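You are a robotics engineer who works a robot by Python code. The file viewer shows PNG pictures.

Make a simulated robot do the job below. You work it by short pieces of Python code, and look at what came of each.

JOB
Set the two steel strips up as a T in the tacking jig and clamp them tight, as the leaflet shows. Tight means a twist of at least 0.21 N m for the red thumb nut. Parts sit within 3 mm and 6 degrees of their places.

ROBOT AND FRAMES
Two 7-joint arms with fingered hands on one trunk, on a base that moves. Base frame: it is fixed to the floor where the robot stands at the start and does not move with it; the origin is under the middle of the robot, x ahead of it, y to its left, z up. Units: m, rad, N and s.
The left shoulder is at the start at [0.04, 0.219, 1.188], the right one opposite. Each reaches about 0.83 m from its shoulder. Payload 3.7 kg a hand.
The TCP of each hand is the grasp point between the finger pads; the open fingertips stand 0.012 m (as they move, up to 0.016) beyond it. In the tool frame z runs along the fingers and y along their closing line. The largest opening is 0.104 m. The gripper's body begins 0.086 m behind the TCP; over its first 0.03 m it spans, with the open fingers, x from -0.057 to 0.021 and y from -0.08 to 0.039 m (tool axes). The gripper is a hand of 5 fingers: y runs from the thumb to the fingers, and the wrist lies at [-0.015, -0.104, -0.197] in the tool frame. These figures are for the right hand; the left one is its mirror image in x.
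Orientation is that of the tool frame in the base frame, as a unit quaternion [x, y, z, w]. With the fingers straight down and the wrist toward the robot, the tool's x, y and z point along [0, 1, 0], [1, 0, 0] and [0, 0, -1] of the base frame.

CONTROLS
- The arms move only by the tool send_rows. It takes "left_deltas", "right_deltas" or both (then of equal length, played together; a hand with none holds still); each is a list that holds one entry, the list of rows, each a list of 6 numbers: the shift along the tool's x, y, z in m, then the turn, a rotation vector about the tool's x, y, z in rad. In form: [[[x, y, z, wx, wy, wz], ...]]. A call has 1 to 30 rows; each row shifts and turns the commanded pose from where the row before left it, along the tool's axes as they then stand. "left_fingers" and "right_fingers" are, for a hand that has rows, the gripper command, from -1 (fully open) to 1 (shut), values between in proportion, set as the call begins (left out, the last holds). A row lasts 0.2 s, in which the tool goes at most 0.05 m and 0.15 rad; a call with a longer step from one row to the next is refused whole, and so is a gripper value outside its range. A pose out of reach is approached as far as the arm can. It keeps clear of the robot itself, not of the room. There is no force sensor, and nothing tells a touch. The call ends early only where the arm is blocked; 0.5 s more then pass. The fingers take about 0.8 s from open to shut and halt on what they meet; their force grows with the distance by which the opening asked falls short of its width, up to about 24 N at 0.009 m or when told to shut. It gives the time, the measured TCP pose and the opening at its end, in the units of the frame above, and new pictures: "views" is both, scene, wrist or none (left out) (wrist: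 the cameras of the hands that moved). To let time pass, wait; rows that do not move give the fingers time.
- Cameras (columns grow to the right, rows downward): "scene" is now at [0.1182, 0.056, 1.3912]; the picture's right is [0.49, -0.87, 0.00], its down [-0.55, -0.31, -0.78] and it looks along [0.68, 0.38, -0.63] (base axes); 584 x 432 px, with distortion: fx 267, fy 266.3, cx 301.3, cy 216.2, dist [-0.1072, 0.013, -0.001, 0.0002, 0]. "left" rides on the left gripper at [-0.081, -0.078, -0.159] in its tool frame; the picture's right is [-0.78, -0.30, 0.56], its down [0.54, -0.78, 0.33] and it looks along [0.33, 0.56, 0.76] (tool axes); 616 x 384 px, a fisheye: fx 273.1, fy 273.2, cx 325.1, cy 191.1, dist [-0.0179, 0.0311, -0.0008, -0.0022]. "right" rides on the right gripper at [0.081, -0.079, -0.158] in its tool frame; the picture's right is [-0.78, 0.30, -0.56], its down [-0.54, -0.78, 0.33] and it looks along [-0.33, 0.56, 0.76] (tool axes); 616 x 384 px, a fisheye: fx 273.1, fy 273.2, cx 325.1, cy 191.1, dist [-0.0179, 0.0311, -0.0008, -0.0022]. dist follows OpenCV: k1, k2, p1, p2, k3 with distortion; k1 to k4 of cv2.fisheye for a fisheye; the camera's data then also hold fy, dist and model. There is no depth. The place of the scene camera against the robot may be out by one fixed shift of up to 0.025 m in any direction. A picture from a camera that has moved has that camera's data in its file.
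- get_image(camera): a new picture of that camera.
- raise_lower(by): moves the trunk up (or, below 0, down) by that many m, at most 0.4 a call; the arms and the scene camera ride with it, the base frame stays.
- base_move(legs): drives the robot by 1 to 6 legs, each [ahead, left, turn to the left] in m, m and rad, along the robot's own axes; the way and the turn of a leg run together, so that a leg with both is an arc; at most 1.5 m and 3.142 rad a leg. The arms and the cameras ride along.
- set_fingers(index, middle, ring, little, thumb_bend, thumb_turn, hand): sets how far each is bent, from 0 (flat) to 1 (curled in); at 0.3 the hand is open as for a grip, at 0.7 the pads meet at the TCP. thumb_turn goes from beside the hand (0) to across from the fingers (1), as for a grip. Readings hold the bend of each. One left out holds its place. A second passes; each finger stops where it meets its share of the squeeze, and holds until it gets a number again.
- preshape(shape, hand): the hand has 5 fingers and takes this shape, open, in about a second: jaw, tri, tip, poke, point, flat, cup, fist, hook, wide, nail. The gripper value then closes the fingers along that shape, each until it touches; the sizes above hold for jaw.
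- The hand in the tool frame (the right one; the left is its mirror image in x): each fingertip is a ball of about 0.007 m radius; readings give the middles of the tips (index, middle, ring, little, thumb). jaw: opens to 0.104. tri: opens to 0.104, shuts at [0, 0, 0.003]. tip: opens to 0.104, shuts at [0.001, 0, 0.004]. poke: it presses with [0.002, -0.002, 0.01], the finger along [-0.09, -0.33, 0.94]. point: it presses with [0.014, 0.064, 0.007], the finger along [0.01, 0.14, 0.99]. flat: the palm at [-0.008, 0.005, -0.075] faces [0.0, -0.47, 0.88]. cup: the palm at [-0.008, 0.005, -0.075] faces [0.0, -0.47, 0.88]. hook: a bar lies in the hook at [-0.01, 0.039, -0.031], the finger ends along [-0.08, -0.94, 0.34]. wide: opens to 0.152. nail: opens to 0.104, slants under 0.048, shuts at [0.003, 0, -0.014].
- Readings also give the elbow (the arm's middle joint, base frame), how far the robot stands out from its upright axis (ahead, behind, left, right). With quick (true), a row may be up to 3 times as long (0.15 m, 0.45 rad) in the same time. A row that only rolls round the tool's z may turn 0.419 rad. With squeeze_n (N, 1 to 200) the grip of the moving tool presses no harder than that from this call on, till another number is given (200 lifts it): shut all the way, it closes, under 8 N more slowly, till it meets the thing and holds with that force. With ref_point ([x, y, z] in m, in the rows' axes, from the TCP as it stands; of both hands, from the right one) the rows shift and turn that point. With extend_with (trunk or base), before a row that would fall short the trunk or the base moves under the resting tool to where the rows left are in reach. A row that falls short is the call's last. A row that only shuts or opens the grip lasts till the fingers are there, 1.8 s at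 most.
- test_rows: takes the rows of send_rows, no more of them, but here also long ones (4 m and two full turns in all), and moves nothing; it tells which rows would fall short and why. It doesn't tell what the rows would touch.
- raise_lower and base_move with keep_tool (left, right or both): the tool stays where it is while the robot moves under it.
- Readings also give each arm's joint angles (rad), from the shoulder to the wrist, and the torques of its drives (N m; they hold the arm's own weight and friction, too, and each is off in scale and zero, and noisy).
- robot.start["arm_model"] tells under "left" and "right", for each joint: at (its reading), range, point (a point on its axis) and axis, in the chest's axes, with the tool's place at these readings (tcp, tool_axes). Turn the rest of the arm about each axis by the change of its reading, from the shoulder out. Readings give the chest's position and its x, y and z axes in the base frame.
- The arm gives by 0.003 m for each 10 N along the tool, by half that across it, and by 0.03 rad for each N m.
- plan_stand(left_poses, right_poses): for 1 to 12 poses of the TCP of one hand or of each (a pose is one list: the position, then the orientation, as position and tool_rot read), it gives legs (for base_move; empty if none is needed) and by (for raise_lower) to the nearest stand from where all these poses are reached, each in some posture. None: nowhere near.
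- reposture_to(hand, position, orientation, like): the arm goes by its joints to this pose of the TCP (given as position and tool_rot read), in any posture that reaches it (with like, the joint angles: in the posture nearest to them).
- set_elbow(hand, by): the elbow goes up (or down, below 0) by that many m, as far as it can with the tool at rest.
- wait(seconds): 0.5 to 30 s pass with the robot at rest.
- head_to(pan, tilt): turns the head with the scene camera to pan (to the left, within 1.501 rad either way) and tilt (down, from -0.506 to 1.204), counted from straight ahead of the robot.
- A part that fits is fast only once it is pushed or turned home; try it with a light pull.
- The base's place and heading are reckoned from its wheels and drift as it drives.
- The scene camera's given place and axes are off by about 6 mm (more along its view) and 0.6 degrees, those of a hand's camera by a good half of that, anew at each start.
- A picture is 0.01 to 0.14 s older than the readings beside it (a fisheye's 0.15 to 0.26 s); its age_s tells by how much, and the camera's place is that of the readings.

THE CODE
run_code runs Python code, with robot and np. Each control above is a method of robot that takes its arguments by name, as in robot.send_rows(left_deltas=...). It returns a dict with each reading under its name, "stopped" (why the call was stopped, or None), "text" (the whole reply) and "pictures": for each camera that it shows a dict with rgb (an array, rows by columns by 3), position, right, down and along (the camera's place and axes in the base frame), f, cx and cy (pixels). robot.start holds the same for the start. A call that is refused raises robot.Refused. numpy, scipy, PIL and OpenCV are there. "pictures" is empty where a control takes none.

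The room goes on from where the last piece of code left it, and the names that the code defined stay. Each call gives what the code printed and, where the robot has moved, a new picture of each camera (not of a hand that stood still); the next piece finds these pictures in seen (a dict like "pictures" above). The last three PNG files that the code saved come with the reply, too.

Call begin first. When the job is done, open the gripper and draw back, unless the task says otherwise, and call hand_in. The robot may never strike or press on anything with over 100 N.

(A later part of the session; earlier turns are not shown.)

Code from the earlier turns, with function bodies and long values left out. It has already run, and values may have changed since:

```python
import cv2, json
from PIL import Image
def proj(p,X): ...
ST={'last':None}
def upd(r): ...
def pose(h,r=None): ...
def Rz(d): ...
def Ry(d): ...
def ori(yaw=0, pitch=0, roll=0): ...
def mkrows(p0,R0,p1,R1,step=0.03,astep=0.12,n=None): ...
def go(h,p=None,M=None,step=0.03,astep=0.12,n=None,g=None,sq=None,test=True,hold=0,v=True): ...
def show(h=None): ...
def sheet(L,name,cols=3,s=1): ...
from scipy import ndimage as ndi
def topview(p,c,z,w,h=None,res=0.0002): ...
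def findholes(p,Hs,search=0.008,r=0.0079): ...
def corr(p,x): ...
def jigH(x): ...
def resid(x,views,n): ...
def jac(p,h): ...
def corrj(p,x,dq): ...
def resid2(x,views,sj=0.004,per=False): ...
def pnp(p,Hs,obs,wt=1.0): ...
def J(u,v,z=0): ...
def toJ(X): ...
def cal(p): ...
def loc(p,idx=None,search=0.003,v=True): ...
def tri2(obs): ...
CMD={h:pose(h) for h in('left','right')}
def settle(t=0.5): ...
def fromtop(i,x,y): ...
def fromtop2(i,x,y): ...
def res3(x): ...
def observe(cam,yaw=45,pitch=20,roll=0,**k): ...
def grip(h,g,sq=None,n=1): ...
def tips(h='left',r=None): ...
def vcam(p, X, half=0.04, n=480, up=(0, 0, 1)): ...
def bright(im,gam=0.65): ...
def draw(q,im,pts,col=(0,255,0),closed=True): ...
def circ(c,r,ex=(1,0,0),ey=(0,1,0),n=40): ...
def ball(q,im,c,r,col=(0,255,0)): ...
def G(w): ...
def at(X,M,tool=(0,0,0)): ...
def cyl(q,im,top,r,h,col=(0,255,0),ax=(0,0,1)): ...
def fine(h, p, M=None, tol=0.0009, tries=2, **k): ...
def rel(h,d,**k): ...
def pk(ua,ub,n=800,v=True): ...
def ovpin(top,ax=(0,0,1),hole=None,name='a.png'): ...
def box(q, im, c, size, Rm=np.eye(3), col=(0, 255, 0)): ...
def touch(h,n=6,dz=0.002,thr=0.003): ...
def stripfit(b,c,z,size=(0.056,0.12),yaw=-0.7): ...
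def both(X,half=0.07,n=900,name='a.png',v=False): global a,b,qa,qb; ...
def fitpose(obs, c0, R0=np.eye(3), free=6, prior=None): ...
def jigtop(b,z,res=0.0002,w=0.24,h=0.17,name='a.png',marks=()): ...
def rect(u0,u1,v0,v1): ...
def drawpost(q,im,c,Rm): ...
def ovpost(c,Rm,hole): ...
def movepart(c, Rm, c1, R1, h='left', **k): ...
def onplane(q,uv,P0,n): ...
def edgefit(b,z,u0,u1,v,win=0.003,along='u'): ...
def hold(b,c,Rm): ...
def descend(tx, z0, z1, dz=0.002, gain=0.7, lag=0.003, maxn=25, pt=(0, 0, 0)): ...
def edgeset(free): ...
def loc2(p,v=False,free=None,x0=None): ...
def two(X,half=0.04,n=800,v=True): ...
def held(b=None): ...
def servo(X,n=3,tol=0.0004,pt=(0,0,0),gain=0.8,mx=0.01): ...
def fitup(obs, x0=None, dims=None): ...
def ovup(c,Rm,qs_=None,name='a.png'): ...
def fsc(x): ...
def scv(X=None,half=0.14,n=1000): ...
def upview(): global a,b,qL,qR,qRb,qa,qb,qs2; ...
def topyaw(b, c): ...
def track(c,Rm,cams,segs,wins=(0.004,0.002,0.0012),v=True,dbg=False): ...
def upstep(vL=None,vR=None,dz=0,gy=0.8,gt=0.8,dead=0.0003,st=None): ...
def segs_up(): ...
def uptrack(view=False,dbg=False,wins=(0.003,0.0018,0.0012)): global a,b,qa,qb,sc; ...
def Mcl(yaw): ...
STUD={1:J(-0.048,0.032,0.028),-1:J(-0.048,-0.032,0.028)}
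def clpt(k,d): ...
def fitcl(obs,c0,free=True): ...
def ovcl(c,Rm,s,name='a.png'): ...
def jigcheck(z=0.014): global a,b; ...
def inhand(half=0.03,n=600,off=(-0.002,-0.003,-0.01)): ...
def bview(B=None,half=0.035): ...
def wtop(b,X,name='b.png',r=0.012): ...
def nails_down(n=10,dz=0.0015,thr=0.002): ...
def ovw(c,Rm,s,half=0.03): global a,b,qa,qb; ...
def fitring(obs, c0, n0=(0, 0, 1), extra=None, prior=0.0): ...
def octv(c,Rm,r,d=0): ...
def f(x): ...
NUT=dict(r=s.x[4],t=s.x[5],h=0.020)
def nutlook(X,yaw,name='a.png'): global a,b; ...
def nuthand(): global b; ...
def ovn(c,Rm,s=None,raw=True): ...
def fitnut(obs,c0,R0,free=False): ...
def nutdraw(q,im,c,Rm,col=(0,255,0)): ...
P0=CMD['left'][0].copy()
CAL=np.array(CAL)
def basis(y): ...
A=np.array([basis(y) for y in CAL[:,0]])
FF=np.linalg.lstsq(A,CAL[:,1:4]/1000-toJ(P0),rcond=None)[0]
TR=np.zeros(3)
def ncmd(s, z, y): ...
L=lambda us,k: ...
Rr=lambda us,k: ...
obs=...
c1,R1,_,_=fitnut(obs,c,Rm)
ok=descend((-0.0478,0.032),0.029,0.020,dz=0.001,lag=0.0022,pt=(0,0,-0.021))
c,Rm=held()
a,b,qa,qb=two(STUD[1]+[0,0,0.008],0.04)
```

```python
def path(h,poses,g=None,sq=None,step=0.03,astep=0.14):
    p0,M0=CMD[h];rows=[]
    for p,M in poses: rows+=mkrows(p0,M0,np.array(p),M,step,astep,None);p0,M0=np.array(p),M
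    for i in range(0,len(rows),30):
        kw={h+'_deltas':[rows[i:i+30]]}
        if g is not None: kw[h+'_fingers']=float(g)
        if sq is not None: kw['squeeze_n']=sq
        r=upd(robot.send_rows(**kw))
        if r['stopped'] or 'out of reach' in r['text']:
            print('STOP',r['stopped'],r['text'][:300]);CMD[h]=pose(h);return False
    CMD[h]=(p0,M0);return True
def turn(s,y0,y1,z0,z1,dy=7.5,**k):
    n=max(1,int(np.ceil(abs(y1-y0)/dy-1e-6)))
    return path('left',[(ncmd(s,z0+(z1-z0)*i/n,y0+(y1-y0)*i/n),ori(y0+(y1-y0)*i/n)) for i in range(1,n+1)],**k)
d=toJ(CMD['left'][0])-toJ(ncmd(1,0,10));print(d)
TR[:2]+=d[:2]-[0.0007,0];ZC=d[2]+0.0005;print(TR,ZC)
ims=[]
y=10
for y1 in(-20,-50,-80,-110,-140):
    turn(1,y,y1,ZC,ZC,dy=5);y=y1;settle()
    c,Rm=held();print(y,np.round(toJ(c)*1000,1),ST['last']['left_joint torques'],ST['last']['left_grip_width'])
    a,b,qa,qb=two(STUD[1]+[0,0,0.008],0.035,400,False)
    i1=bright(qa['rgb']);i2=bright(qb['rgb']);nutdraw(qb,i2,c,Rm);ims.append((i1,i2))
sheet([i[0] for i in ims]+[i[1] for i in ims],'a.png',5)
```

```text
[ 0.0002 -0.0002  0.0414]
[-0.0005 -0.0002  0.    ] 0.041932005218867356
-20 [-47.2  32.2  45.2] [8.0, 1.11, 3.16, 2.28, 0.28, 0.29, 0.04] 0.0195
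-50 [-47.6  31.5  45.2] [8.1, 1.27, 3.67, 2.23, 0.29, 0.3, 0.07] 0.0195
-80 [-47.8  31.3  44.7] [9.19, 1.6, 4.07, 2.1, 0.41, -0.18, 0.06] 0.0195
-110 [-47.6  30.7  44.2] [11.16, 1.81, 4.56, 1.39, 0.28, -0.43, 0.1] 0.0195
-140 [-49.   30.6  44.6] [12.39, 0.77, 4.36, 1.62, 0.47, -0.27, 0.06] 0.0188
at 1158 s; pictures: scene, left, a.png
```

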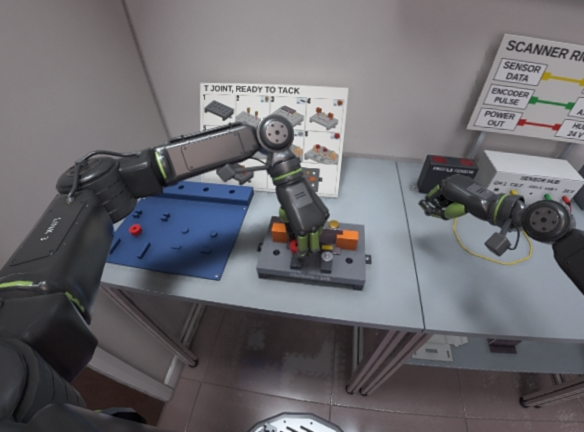

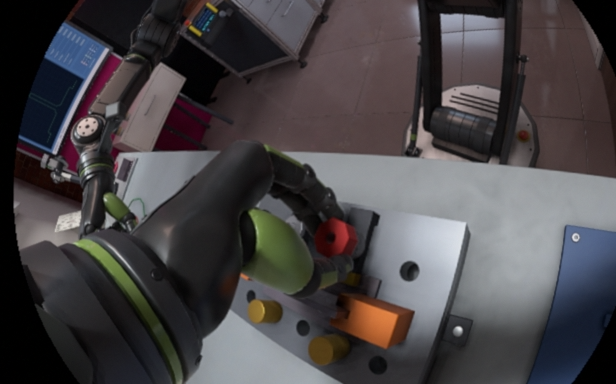

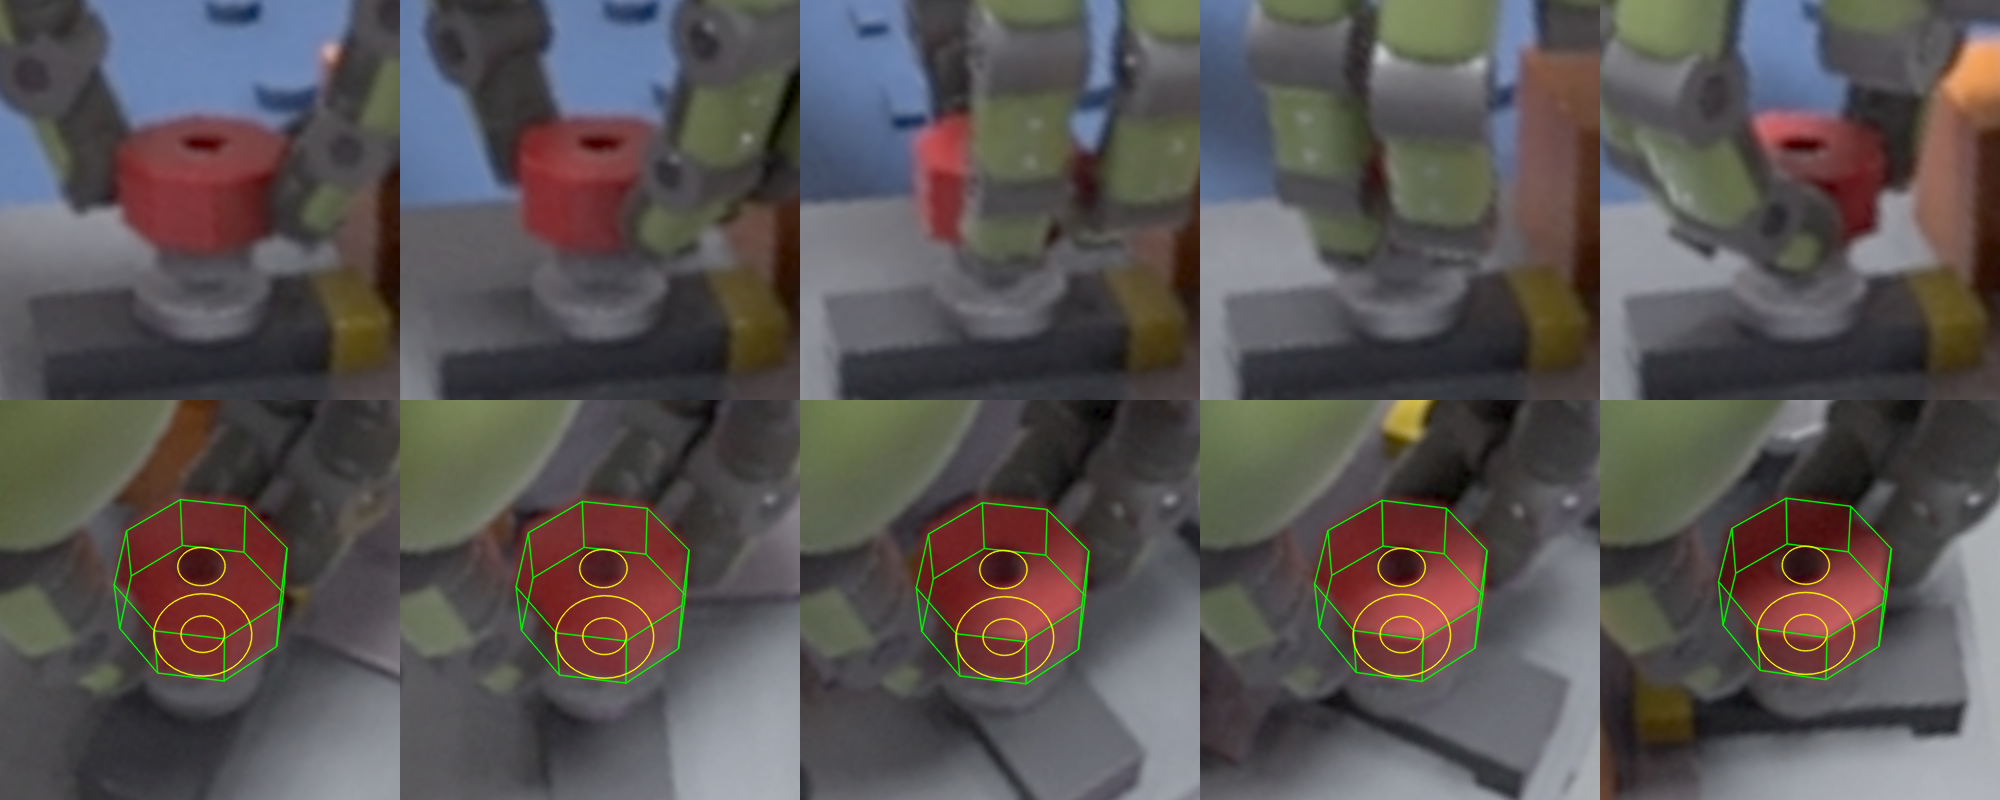

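```python
ims=[]
for dz in(0,0.003,0.005,0.007):
    if dz: go('left',ncmd(1,ZC+dz,-140),ori(-140),v=False,test=False);settle()
    c,Rm=held();print(dz,np.round(toJ(c)*1000,1),ST['last']['left_joint torques'],ST['last']['left_grip_width'])
    a,b,qa,qb=two(STUD[1]+[0,0,0.008],0.03,450,False)
    i1=bright(qa['rgb']);i2=bright(qb['rgb']);nutdraw(qb,i2,c,Rm);draw(qa,i1,circ(J(-0.048,0.032,0.046),0.004),(0,255,255));ims.append((i1,i2))
sheet([i[0] for i in ims]+[i[1] for i in ims],'a.png',4)
```

```text
0 [-48.9  30.6  44.6] [12.39, 0.77, 4.36, 1.62, 0.47, -0.27, 0.06] 0.0188
0.003 [-49.1  30.6  44.9] [13.84, 1.46, 5.48, 2.02, 0.91, -0.46, 0.14] 0.0185
0.005 [-48.9  30.9  45.2] [15.8, 2.31, 6.67, 1.63, 1.02, -0.49, 0.15] 0.0179
0.007 [-49.3  31.3  45.6] [16.43, 2.13, 7.48, 2.16, 1.38, -0.61, 0.22] 0.0175
at 1160 s; pictures: scene, a.png
```

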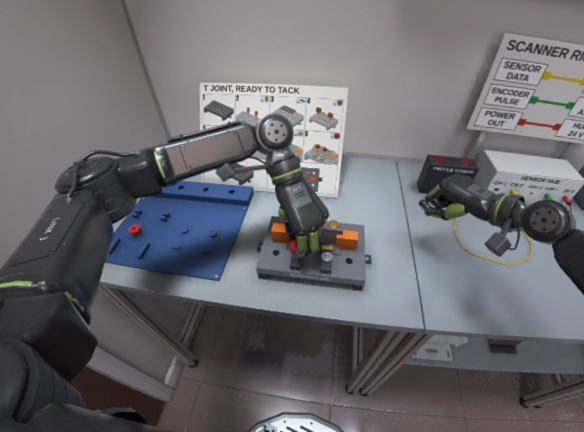

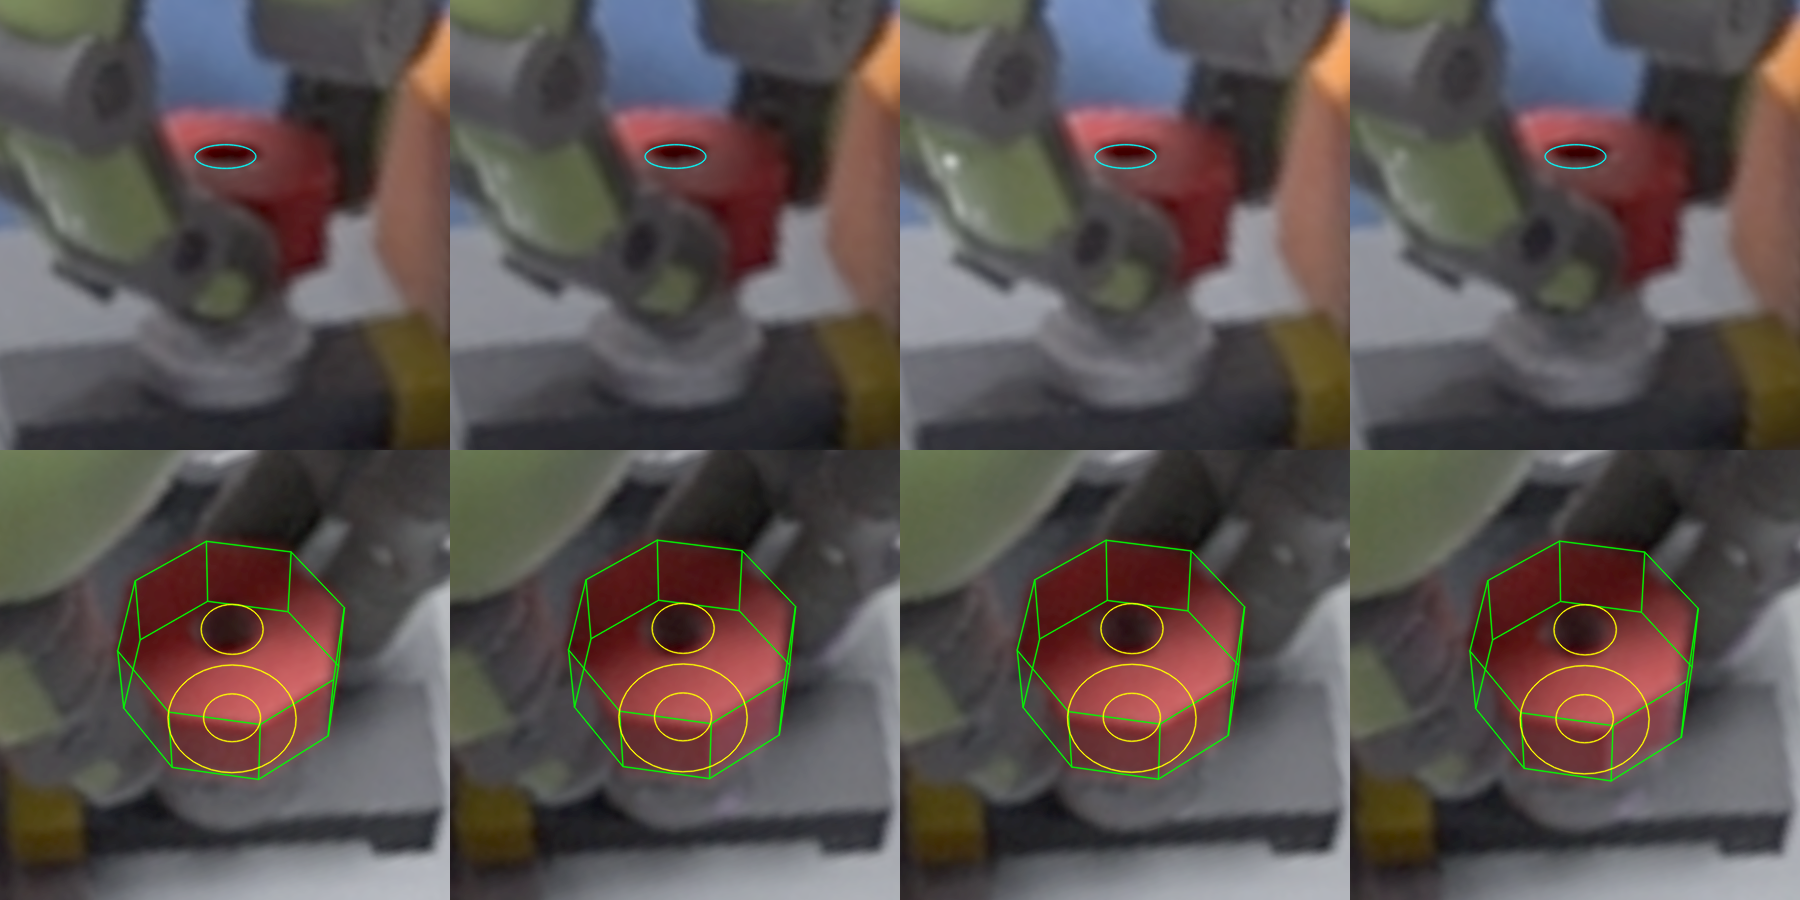

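```python
from scipy.optimize import minimize
def redimg(q):
    im=q['rgb'].astype(np.float32);return ndi.gaussian_filter((im[...,0]-(im[...,1]+im[...,2])/2)/(im.sum(2)/3+25),2)
def nscore(q,red,c,Rm,off=(0,0)):
    P=proj(q,np.r_[octv(c,Rm,NUT['r']),octv(c,Rm,NUT['r'],NUT['t'])])+np.array(off)
    H=cv2.convexHull(P.astype(np.float32))[:,0].astype(float);ctr=H.mean(0);A=H;B=np.roll(H,-1,0);Ln=np.linalg.norm(B-A,axis=1)
    t=(np.arange(10)+.5)/10;X=A[:,None]+(B-A)[:,None]*t[None,:,None];N=np.c_[(B-A)[:,1],-(B-A)[:,0]]/np.maximum(Ln,1e-6)[:,None];N*=np.sign(((A-ctr)*N).sum(1))[:,None]
    sm=lambda Y:ndi.map_coordinates(red,[Y[...,1],Y[...,0]],order=1,mode='nearest')
    d=sm(X-N[:,None]*5)-sm(X+N[:,None]*5)
    return (np.clip(d,-0.1,0.5).mean(1)*Ln).sum()/Ln.sum()
def nutmeas(s,z0,pic=False):
    global a,b,qa,qb
    a,b,qa,qb=two(J(-0.048,s*0.032,0.036),0.03,450,False);ra,rb=redimg(qa),redimg(qb)
    C=lambda z:J(-0.048,s*0.032,z)
    best=max((minimize(lambda x:-nscore(qb,rb,C(z0),Rz(x[0]),x[1:]),[y,0,0],method='Nelder-Mead',options=dict(initial_simplex=np.array([[y,0,0],[y+5,0,0],[y,4,0],[y,0,4]]),xatol=.2,fatol=1e-4)) for y in(0,15,30)),key=lambda r:-r.fun)
    yaw=best.x[0]%45;zs=np.arange(z0-0.003,z0+0.003,0.00005)
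    sc=[nscore(qa,ra,C(z),Rz(yaw)) for z in zs];z=zs[int(np.argmax(ndi.gaussian_filter1d(sc,2)))]
    i1=bright(qa['rgb']);i2=bright(qb['rgb']);nutdraw(qa,i1,C(z),Rz(yaw));nutdraw(qb,i2,C(z),Rz(yaw))
    return z,yaw,best.x[1:],np.r_[i1,i2]
ZN=0.046
go('left',ncmd(1,ZN,-140),ori(-140),v=False,test=False)
grip('left',G(0.036),n=1);settle()
m1=nutmeas(1,0.046);print(m1[:3])
turn(1,-140,-50,ZN,ZN);settle()
m2=nutmeas(1,0.046);print(m2[:3])
sheet([m1[3],m2[3]],'a.png',2)
Image.fromarray(bright(vcam(a,J(-0.03,0.032,0.05),0.06,800)['rgb'])).save('b.png')
show('left');print(np.round(np.array(ST['last']['left_fingertips'])*1000,1)[[0,1,4]])
```

```text
(np.float64(0.04730000000000012), np.float64(32.19883592187203), array([ 0.7894, -2.4567]))
(np.float64(0.04585000000000008), np.float64(31.2195701374509), array([ 1.0206, -3.8721]))
l p [ 0.6525 -0.165   0.9496] err [ 4.  -0.6 -2.5] [0.1 0.2 0.2] w 0.0338 q [ 1.32  1.11 -1.44  2.16  1.1  -0.99  0.58] elb [0.51 0.21 1.15]
[[ -9.8  24.7   4.2]
 [  8.5  24.7   4.3]
 [  0.8 -26.8   4.5]]
at 1166 s; pictures: scene, left, a.png, b.png
```

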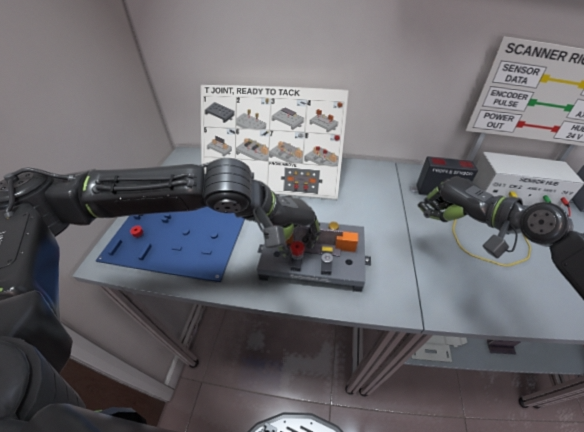

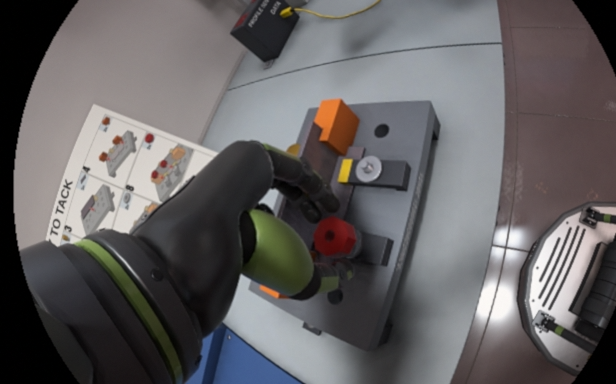

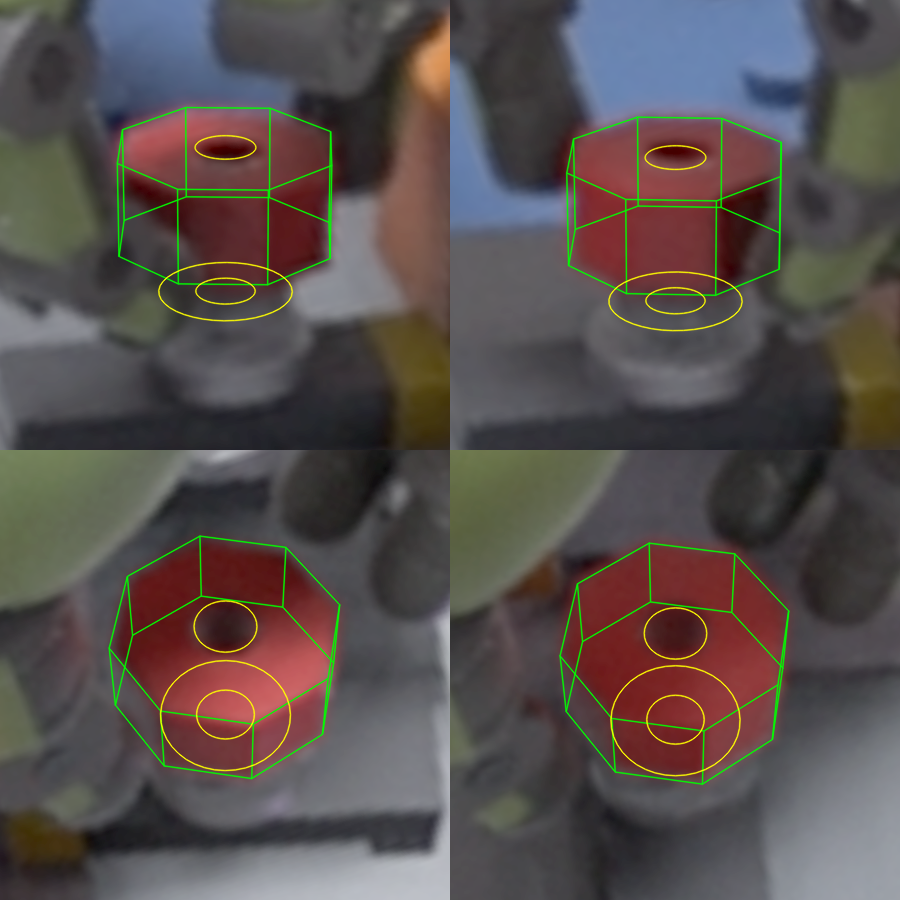

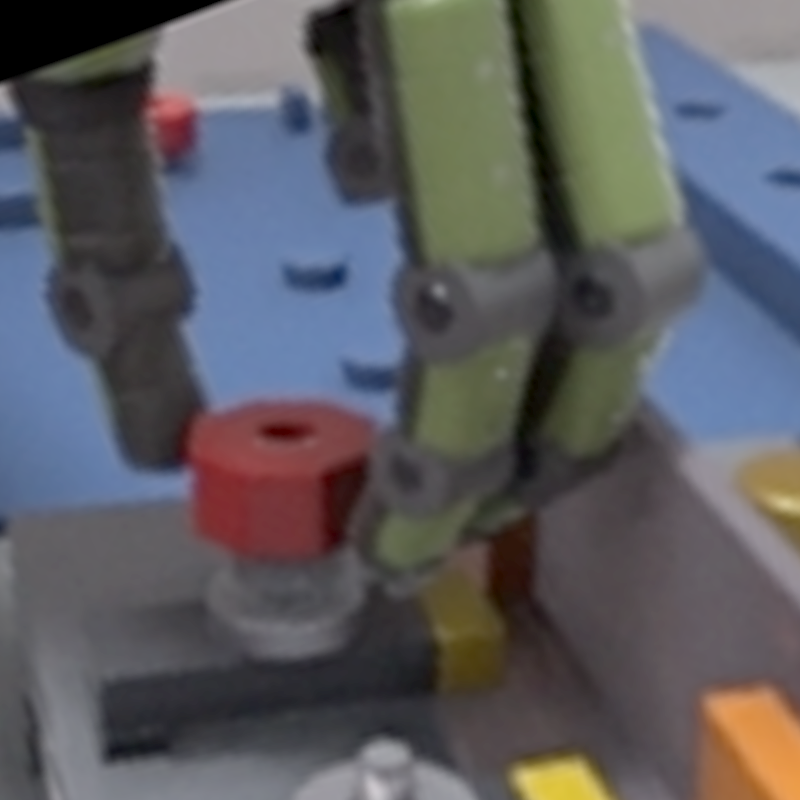

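```python
YA,YB=-65,-132.5
def opn(s,z,y,sh=0.002): return ncmd(s,z,y)-ori(y)[:,1]*sh
def back(s,z,y0,y1,sh=0.002):
    n=max(1,int(np.ceil(abs(y1-y0)/7.5-1e-6)))
    return path('left',[(opn(s,z,y0+(y1-y0)*i/n,sh),ori(y0+(y1-y0)*i/n)) for i in range(1,n+1)])
def stroke(s,z,sq=10,ya=None,yb=None,dz=-0.0003,w=0.033,dy=7.5):
    ya=YA if ya is None else ya;yb=YB if yb is None else yb
    go('left',ncmd(s,z,ya),ori(ya),v=False,test=False)
    grip('left',1,sq=sq);w0=ST['last']['left_grip_width']
    if not turn(s,ya,yb,z,z+dz,dy=dy): return None
    settle();tq=ST['last']['left_joint torques'];w1=ST['last']['left_grip_width']
    grip('left',G(w));go('left',opn(s,z+dz,yb),ori(yb),v=False,test=False)
    if not back(s,z+dz,yb,YA): return None
    settle();return w0,w1,tq
back(1,ZN,-50,YA);settle()
m=nutmeas(1,0.046);print(m[:3]);ims=[m[3]];LOG=[m[:2]]
for k in range(5):
    r=stroke(1,ZN)
    if r is None: break
    ZN-=0.00025
    m=nutmeas(1,ZN);print(k,round(m[0]*1000,2),round(m[1],1),'turned mod45 %.1f'%((LOG[-1][1]-m[1])%45),r);LOG.append(m[:2]);ims.append(m[3])
sheet(ims,'a.png',6,0.7)
Image.fromarray(bright(vcam(a,J(-0.03,0.032,0.05),0.06,800)['rgb'])).save('b.png')
```

```text
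(np.float64(0.04595000000000008), np.float64(34.14604744827686), array([ 1.8003, -2.3127]))
0 45.7 11.3 turned mod45 22.9 (0.0198, 0.0203, [15.73, -0.02, 7.51, 1.64, 1.28, 0.58, 0.05])
1 45.45 35.7 turned mod45 20.6 (0.0224, 0.0188, [14.58, 0.71, 6.03, 1.24, 0.56, 0.26, 0.03])
2 45.1 14.2 turned mod45 21.5 (0.0234, 0.0219, [14.64, -0.79, 6.37, 1.88, 1.25, 0.44, 0.08])
3 44.9 35.1 turned mod45 24.1 (0.0219, 0.02, [13.87, -0.48, 6.28, 1.63, 1.15, 0.0, 0.11])
4 44.8 14.5 turned mod45 20.6 (0.0227, 0.0222, [15.55, -0.86, 7.09, 1.8, 1.27, 0.48, 0.07])
at 1214 s; pictures: scene, left, a.png, b.png
```

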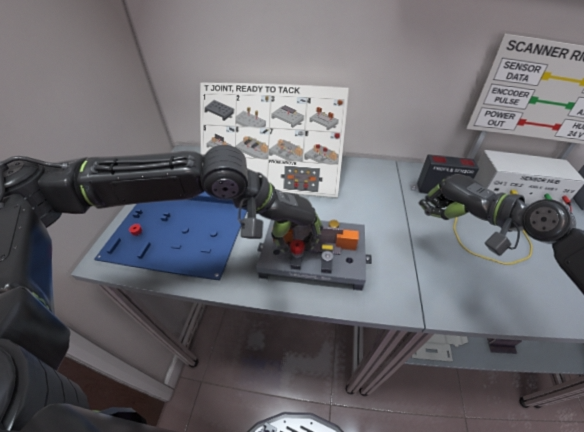

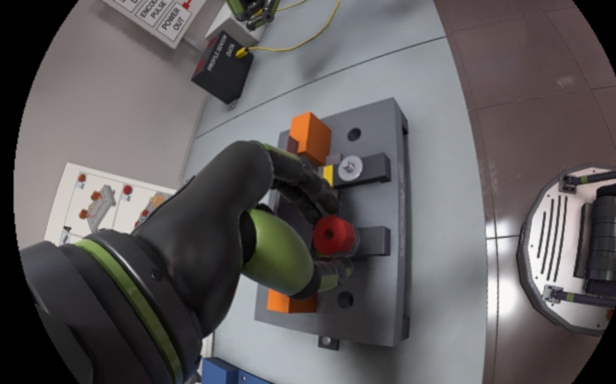

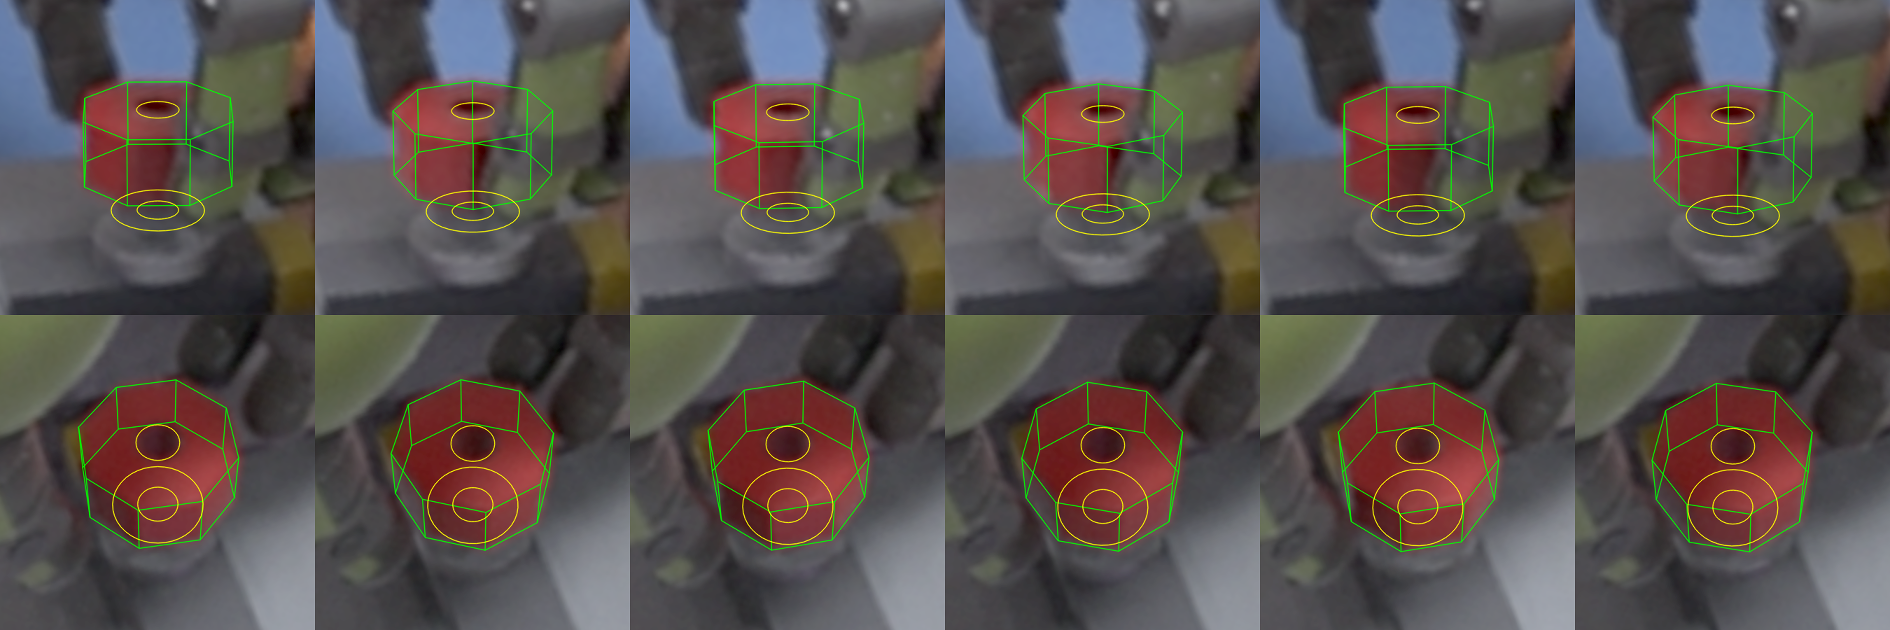

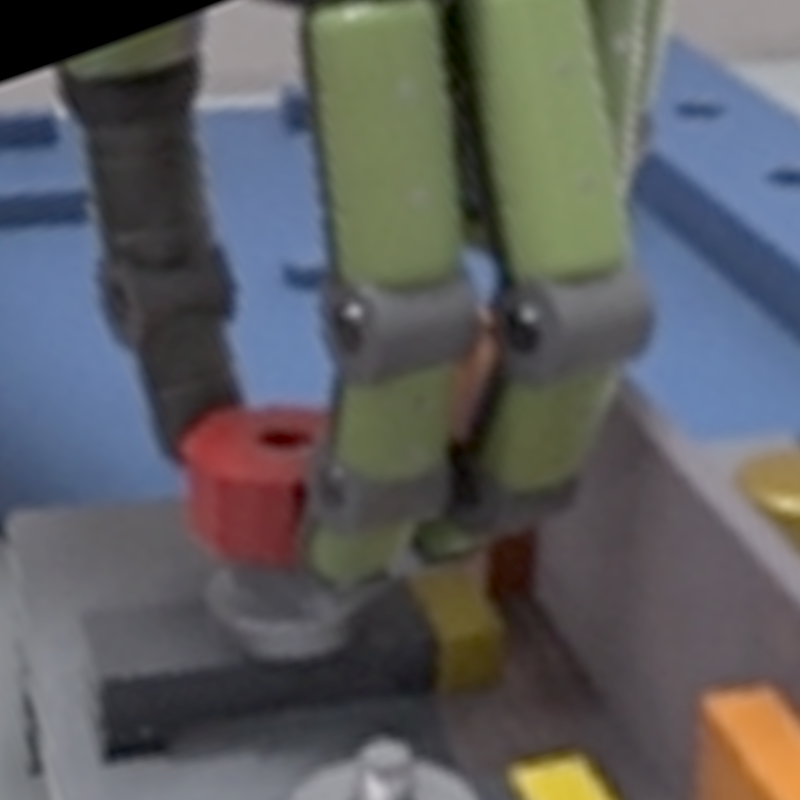

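```python
def run(s,n,sq=10,zmin=0.0):
    global ZN
    ims=[]
    for k in range(n):
        r=stroke(s,ZN,sq)
        if r is None: break
        ZN-=0.000235
        m=nutmeas(s,ZN);t=(LOG[-1][1]-m[1])%45;print(k,round(m[0]*1000,2),round(ZN*1000,2),round(m[1],1),'turned mod45 %.1f'%t,r);LOG.append(m[:2]);ims.append(m[3])
        if abs(t-22.5)>7 or m[0]<zmin: break
    sheet(ims[-6:],'a.png',6,0.7)
    Image.fromarray(bright(vcam(a,J(-0.03,s*0.032,0.04),0.06,800)['rgb'])).save('b.png')
run(1,14,zmin=0.041)
```

```text
0 44.57 44.52 35.2 turned mod45 24.2 (0.0217, 0.0199, [13.98, -0.04, 5.95, 1.84, 1.1, -0.18, 0.11])
1 44.38 44.28 16.4 turned mod45 18.8 (0.0219, 0.0196, [15.35, -0.31, 6.64, 1.95, 1.07, 0.14, 0.12])
2 44.15 44.05 38.9 turned mod45 22.5 (0.0208, 0.0196, [14.48, -0.27, 6.43, 2.38, 1.48, -0.16, 0.18])
3 43.86 43.81 16.6 turned mod45 22.3 (0.0219, 0.0213, [14.59, -1.03, 6.5, 1.82, 1.14, 0.38, 0.04])
4 43.58 43.58 35.3 turned mod45 26.3 (0.0203, 0.0202, [14.27, 0.11, 5.8, 1.93, 1.07, -0.25, 0.15])
5 43.59 43.34 19.0 turned mod45 16.4 (0.0234, 0.0222, [15.08, 0.38, 6.71, 1.73, 0.97, 0.2, 0.07])
6 43.01 43.11 36.4 turned mod45 27.6 (0.0219, 0.0196, [14.7, 1.51, 5.8, 1.51, 0.73, -0.74, 0.17])
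7 43.12 42.87 20.4 turned mod45 16.0 (0.0224, 0.023, [14.24, 0.5, 6.1, 1.53, 1.03, -0.13, 0.06])
8 42.69 42.64 37.1 turned mod45 28.3 (0.0222, 0.0188, [13.86, 1.06, 5.42, 1.59, 0.76, -0.72, 0.13])
9 42.35 42.4 22.3 turned mod45 14.8 (0.0234, 0.0188, [13.89, 0.01, 5.63, 2.05, 1.11, -0.31, 0.14])
at 1305 s; pictures: scene, a.png, b.png
```

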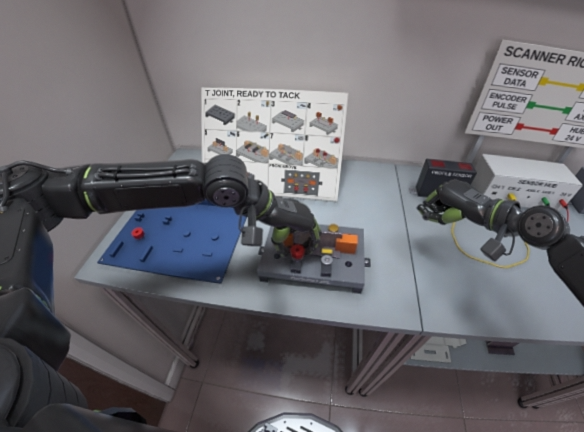

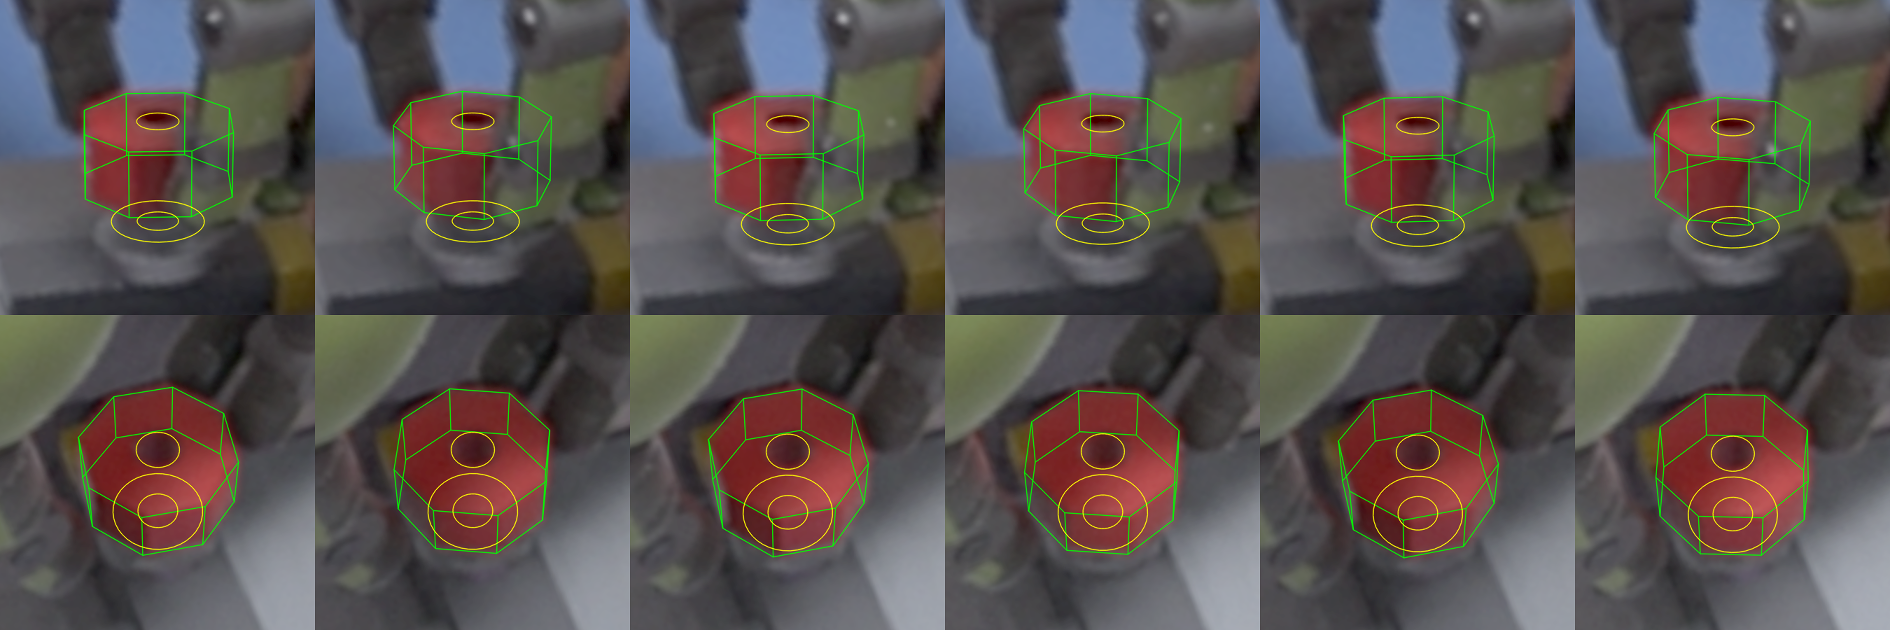

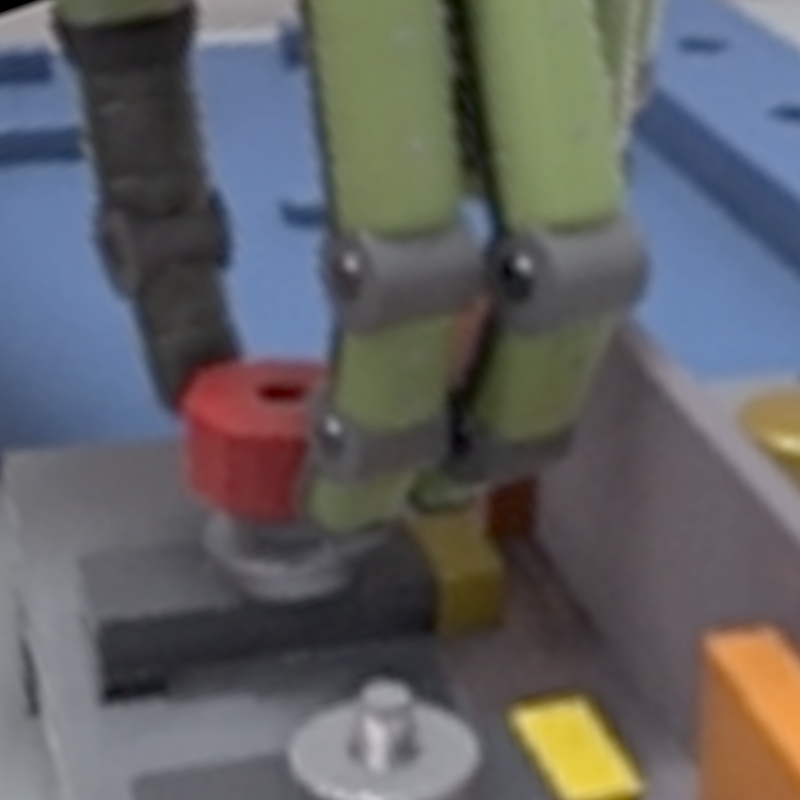

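```python
def run(s,n,sq=10,zmin=0.0,tol=10):
    global ZN
    ims=[]
    for k in range(n):
        r=stroke(s,ZN,sq)
        if r is None: break
        ZN-=0.000235
        m=nutmeas(s,ZN);t=(LOG[-1][1]-m[1])%45;print(k,round(m[0]*1000,2),round(ZN*1000,2),round(m[1],1),'turned mod45 %.1f'%t,r);LOG.append(m[:2]);ims.append(m[3])
        if abs(t-22.5)>tol or m[0]<zmin: break
    sheet(ims[-6:],'a.png',6,0.7)
    Image.fromarray(bright(vcam(a,J(-0.03,s*0.032,0.04),0.06,800)['rgb'])).save('b.png')
show()
run(1,9,zmin=0.0404)
show()
```

```text
l p [ 0.6533 -0.1625  0.9454] err [ 5.6  0.9 -3. ] [-0.1  0.3  0.1] w 0.0329 q [ 1.42  1.12 -1.58  2.07  1.35 -0.83  0.15] elb [0.51 0.21 1.18]
r p [ 0.757  -0.4365  0.9834] err [2.  0.8 0.7] [-0.2  0.   0.2] w 0.0 q [ 1.13  0.61 -1.16  1.38  1.74 -0.56 -0.61] elb [ 0.34 -0.66  1.09]
0 42.02 42.17 38.4 turned mod45 28.9 (0.0221, 0.0205, [13.55, 0.8, 5.86, 2.01, 1.14, -0.78, 0.2])
1 42.08 41.93 25.0 turned mod45 13.4 (0.0226, 0.0226, [14.37, 1.05, 6.06, 1.64, 1.01, -0.62, 0.18])
2 41.6 41.7 44.6 turned mod45 25.5 (0.0244, 0.0207, [14.17, 1.52, 5.49, 0.98, 0.49, -0.63, 0.11])
3 41.46 41.46 28.9 turned mod45 15.7 (0.0243, 0.022, [14.75, 2.28, 5.9, 1.35, 0.69, -1.05, 0.15])
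4 41.23 41.23 32.1 turned mod45 41.8 (0.0215, 0.0191, [12.71, 0.8, 4.6, 3.16, 1.65, -2.21, 0.32])
l p [ 0.6531 -0.1611  0.9455] err [ 5.4  2.3 -1.7] [-0.   0.3  0.4] w 0.0351 q [ 1.58  1.12 -1.74  2.07  1.39 -0.78  0.18] elb [0.51 0.21 1.19]
r p [ 0.7564 -0.4373  0.9837] err [1.5 0.  1. ] [-0.3  0.1 -0.1] w 0.0 q [ 1.14  0.62 -1.16  1.39  1.74 -0.57 -0.59] elb [ 0.34 -0.67  1.09]
at 1350 s; pictures: scene, a.png, b.png
```

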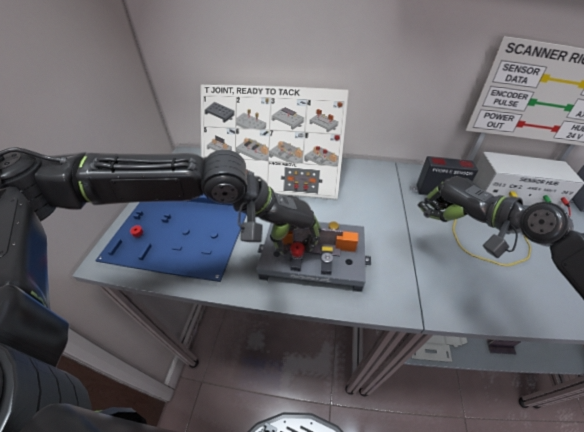

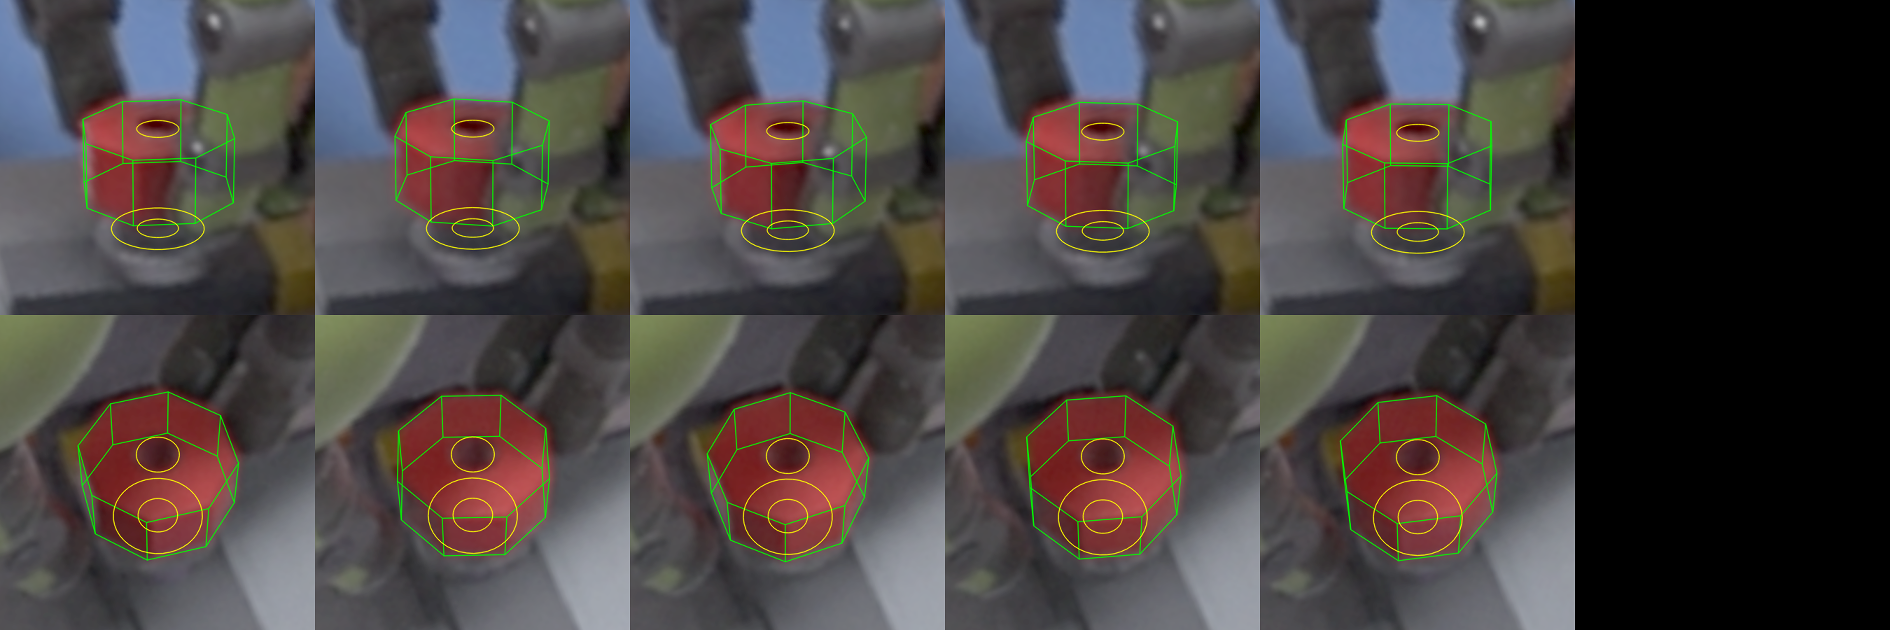

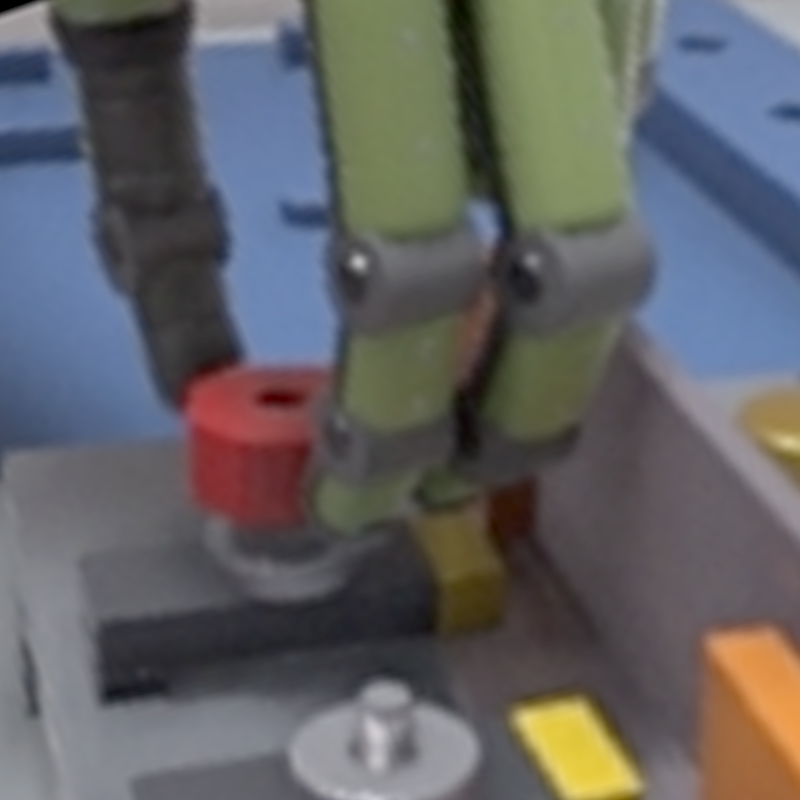

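```python
BASE=[]
back(1,ZN,YA,-62.5);y=-62.5
for y1 in np.arange(-67.5,-133,-10.):
    back(1,ZN,y,y1);y=y1;settle();c,Rm=held();e=toJ(c+ori(y)[:,1]*0.002)-[-0.048,0.032,ZN]
    BASE.append(np.r_[y,e,ST['last']['left_joint torques']]);print(y,np.round(e*1000,1),ST['last']['left_joint torques'],np.round(ST['last']['left_joint angles'],2))
BASE=np.array(BASE)
back(1,ZN,y,YA);settle()
```

```text
-67.5 [0.5 2.2 0.7] [11.64, 0.12, 6.31, 0.87, -0.24, 0.79, 0.1] [ 1.58  1.12 -1.74  2.06  1.44 -0.78  0.09]
-77.5 [0.1 2.1 0.4] [11.59, -0.19, 6.14, 0.8, -0.06, 0.74, 0.07] [ 1.56  1.1  -1.71  1.98  1.64 -0.8  -0.23]
-87.5 [-0.   2.5  0.2] [11.73, -0.56, 6.44, 0.55, 0.09, 0.72, 0.12] [ 1.57  1.08 -1.72  1.91  1.83 -0.84 -0.52]
-97.5 [0.1 2.  0.5] [12.71, -0.25, 6.42, 0.61, 0.21, 0.55, 0.09] [ 1.54  1.04 -1.67  1.83  1.96 -0.94 -0.77]
-107.5 [0.5 1.7 0.2] [13.63, 0.6, 6.65, 0.49, 0.38, 0.44, 0.09] [ 1.51  0.99 -1.63  1.75  2.05 -1.05 -0.98]
-117.5 [ 0.6  2.6 -0. ] [13.87, -0.06, 6.36, 0.77, 0.45, 0.29, 0.06] [ 1.49  0.94 -1.6   1.67  2.1  -1.17 -1.16]
-127.5 [-0.2  1.9  0.5] [14.45, -0.09, 6.23, 0.45, 0.51, 0.15, 0.04] [ 1.53  0.89 -1.63  1.6   2.17 -1.28 -1.33]
at 1362 s; pictures: scene
```

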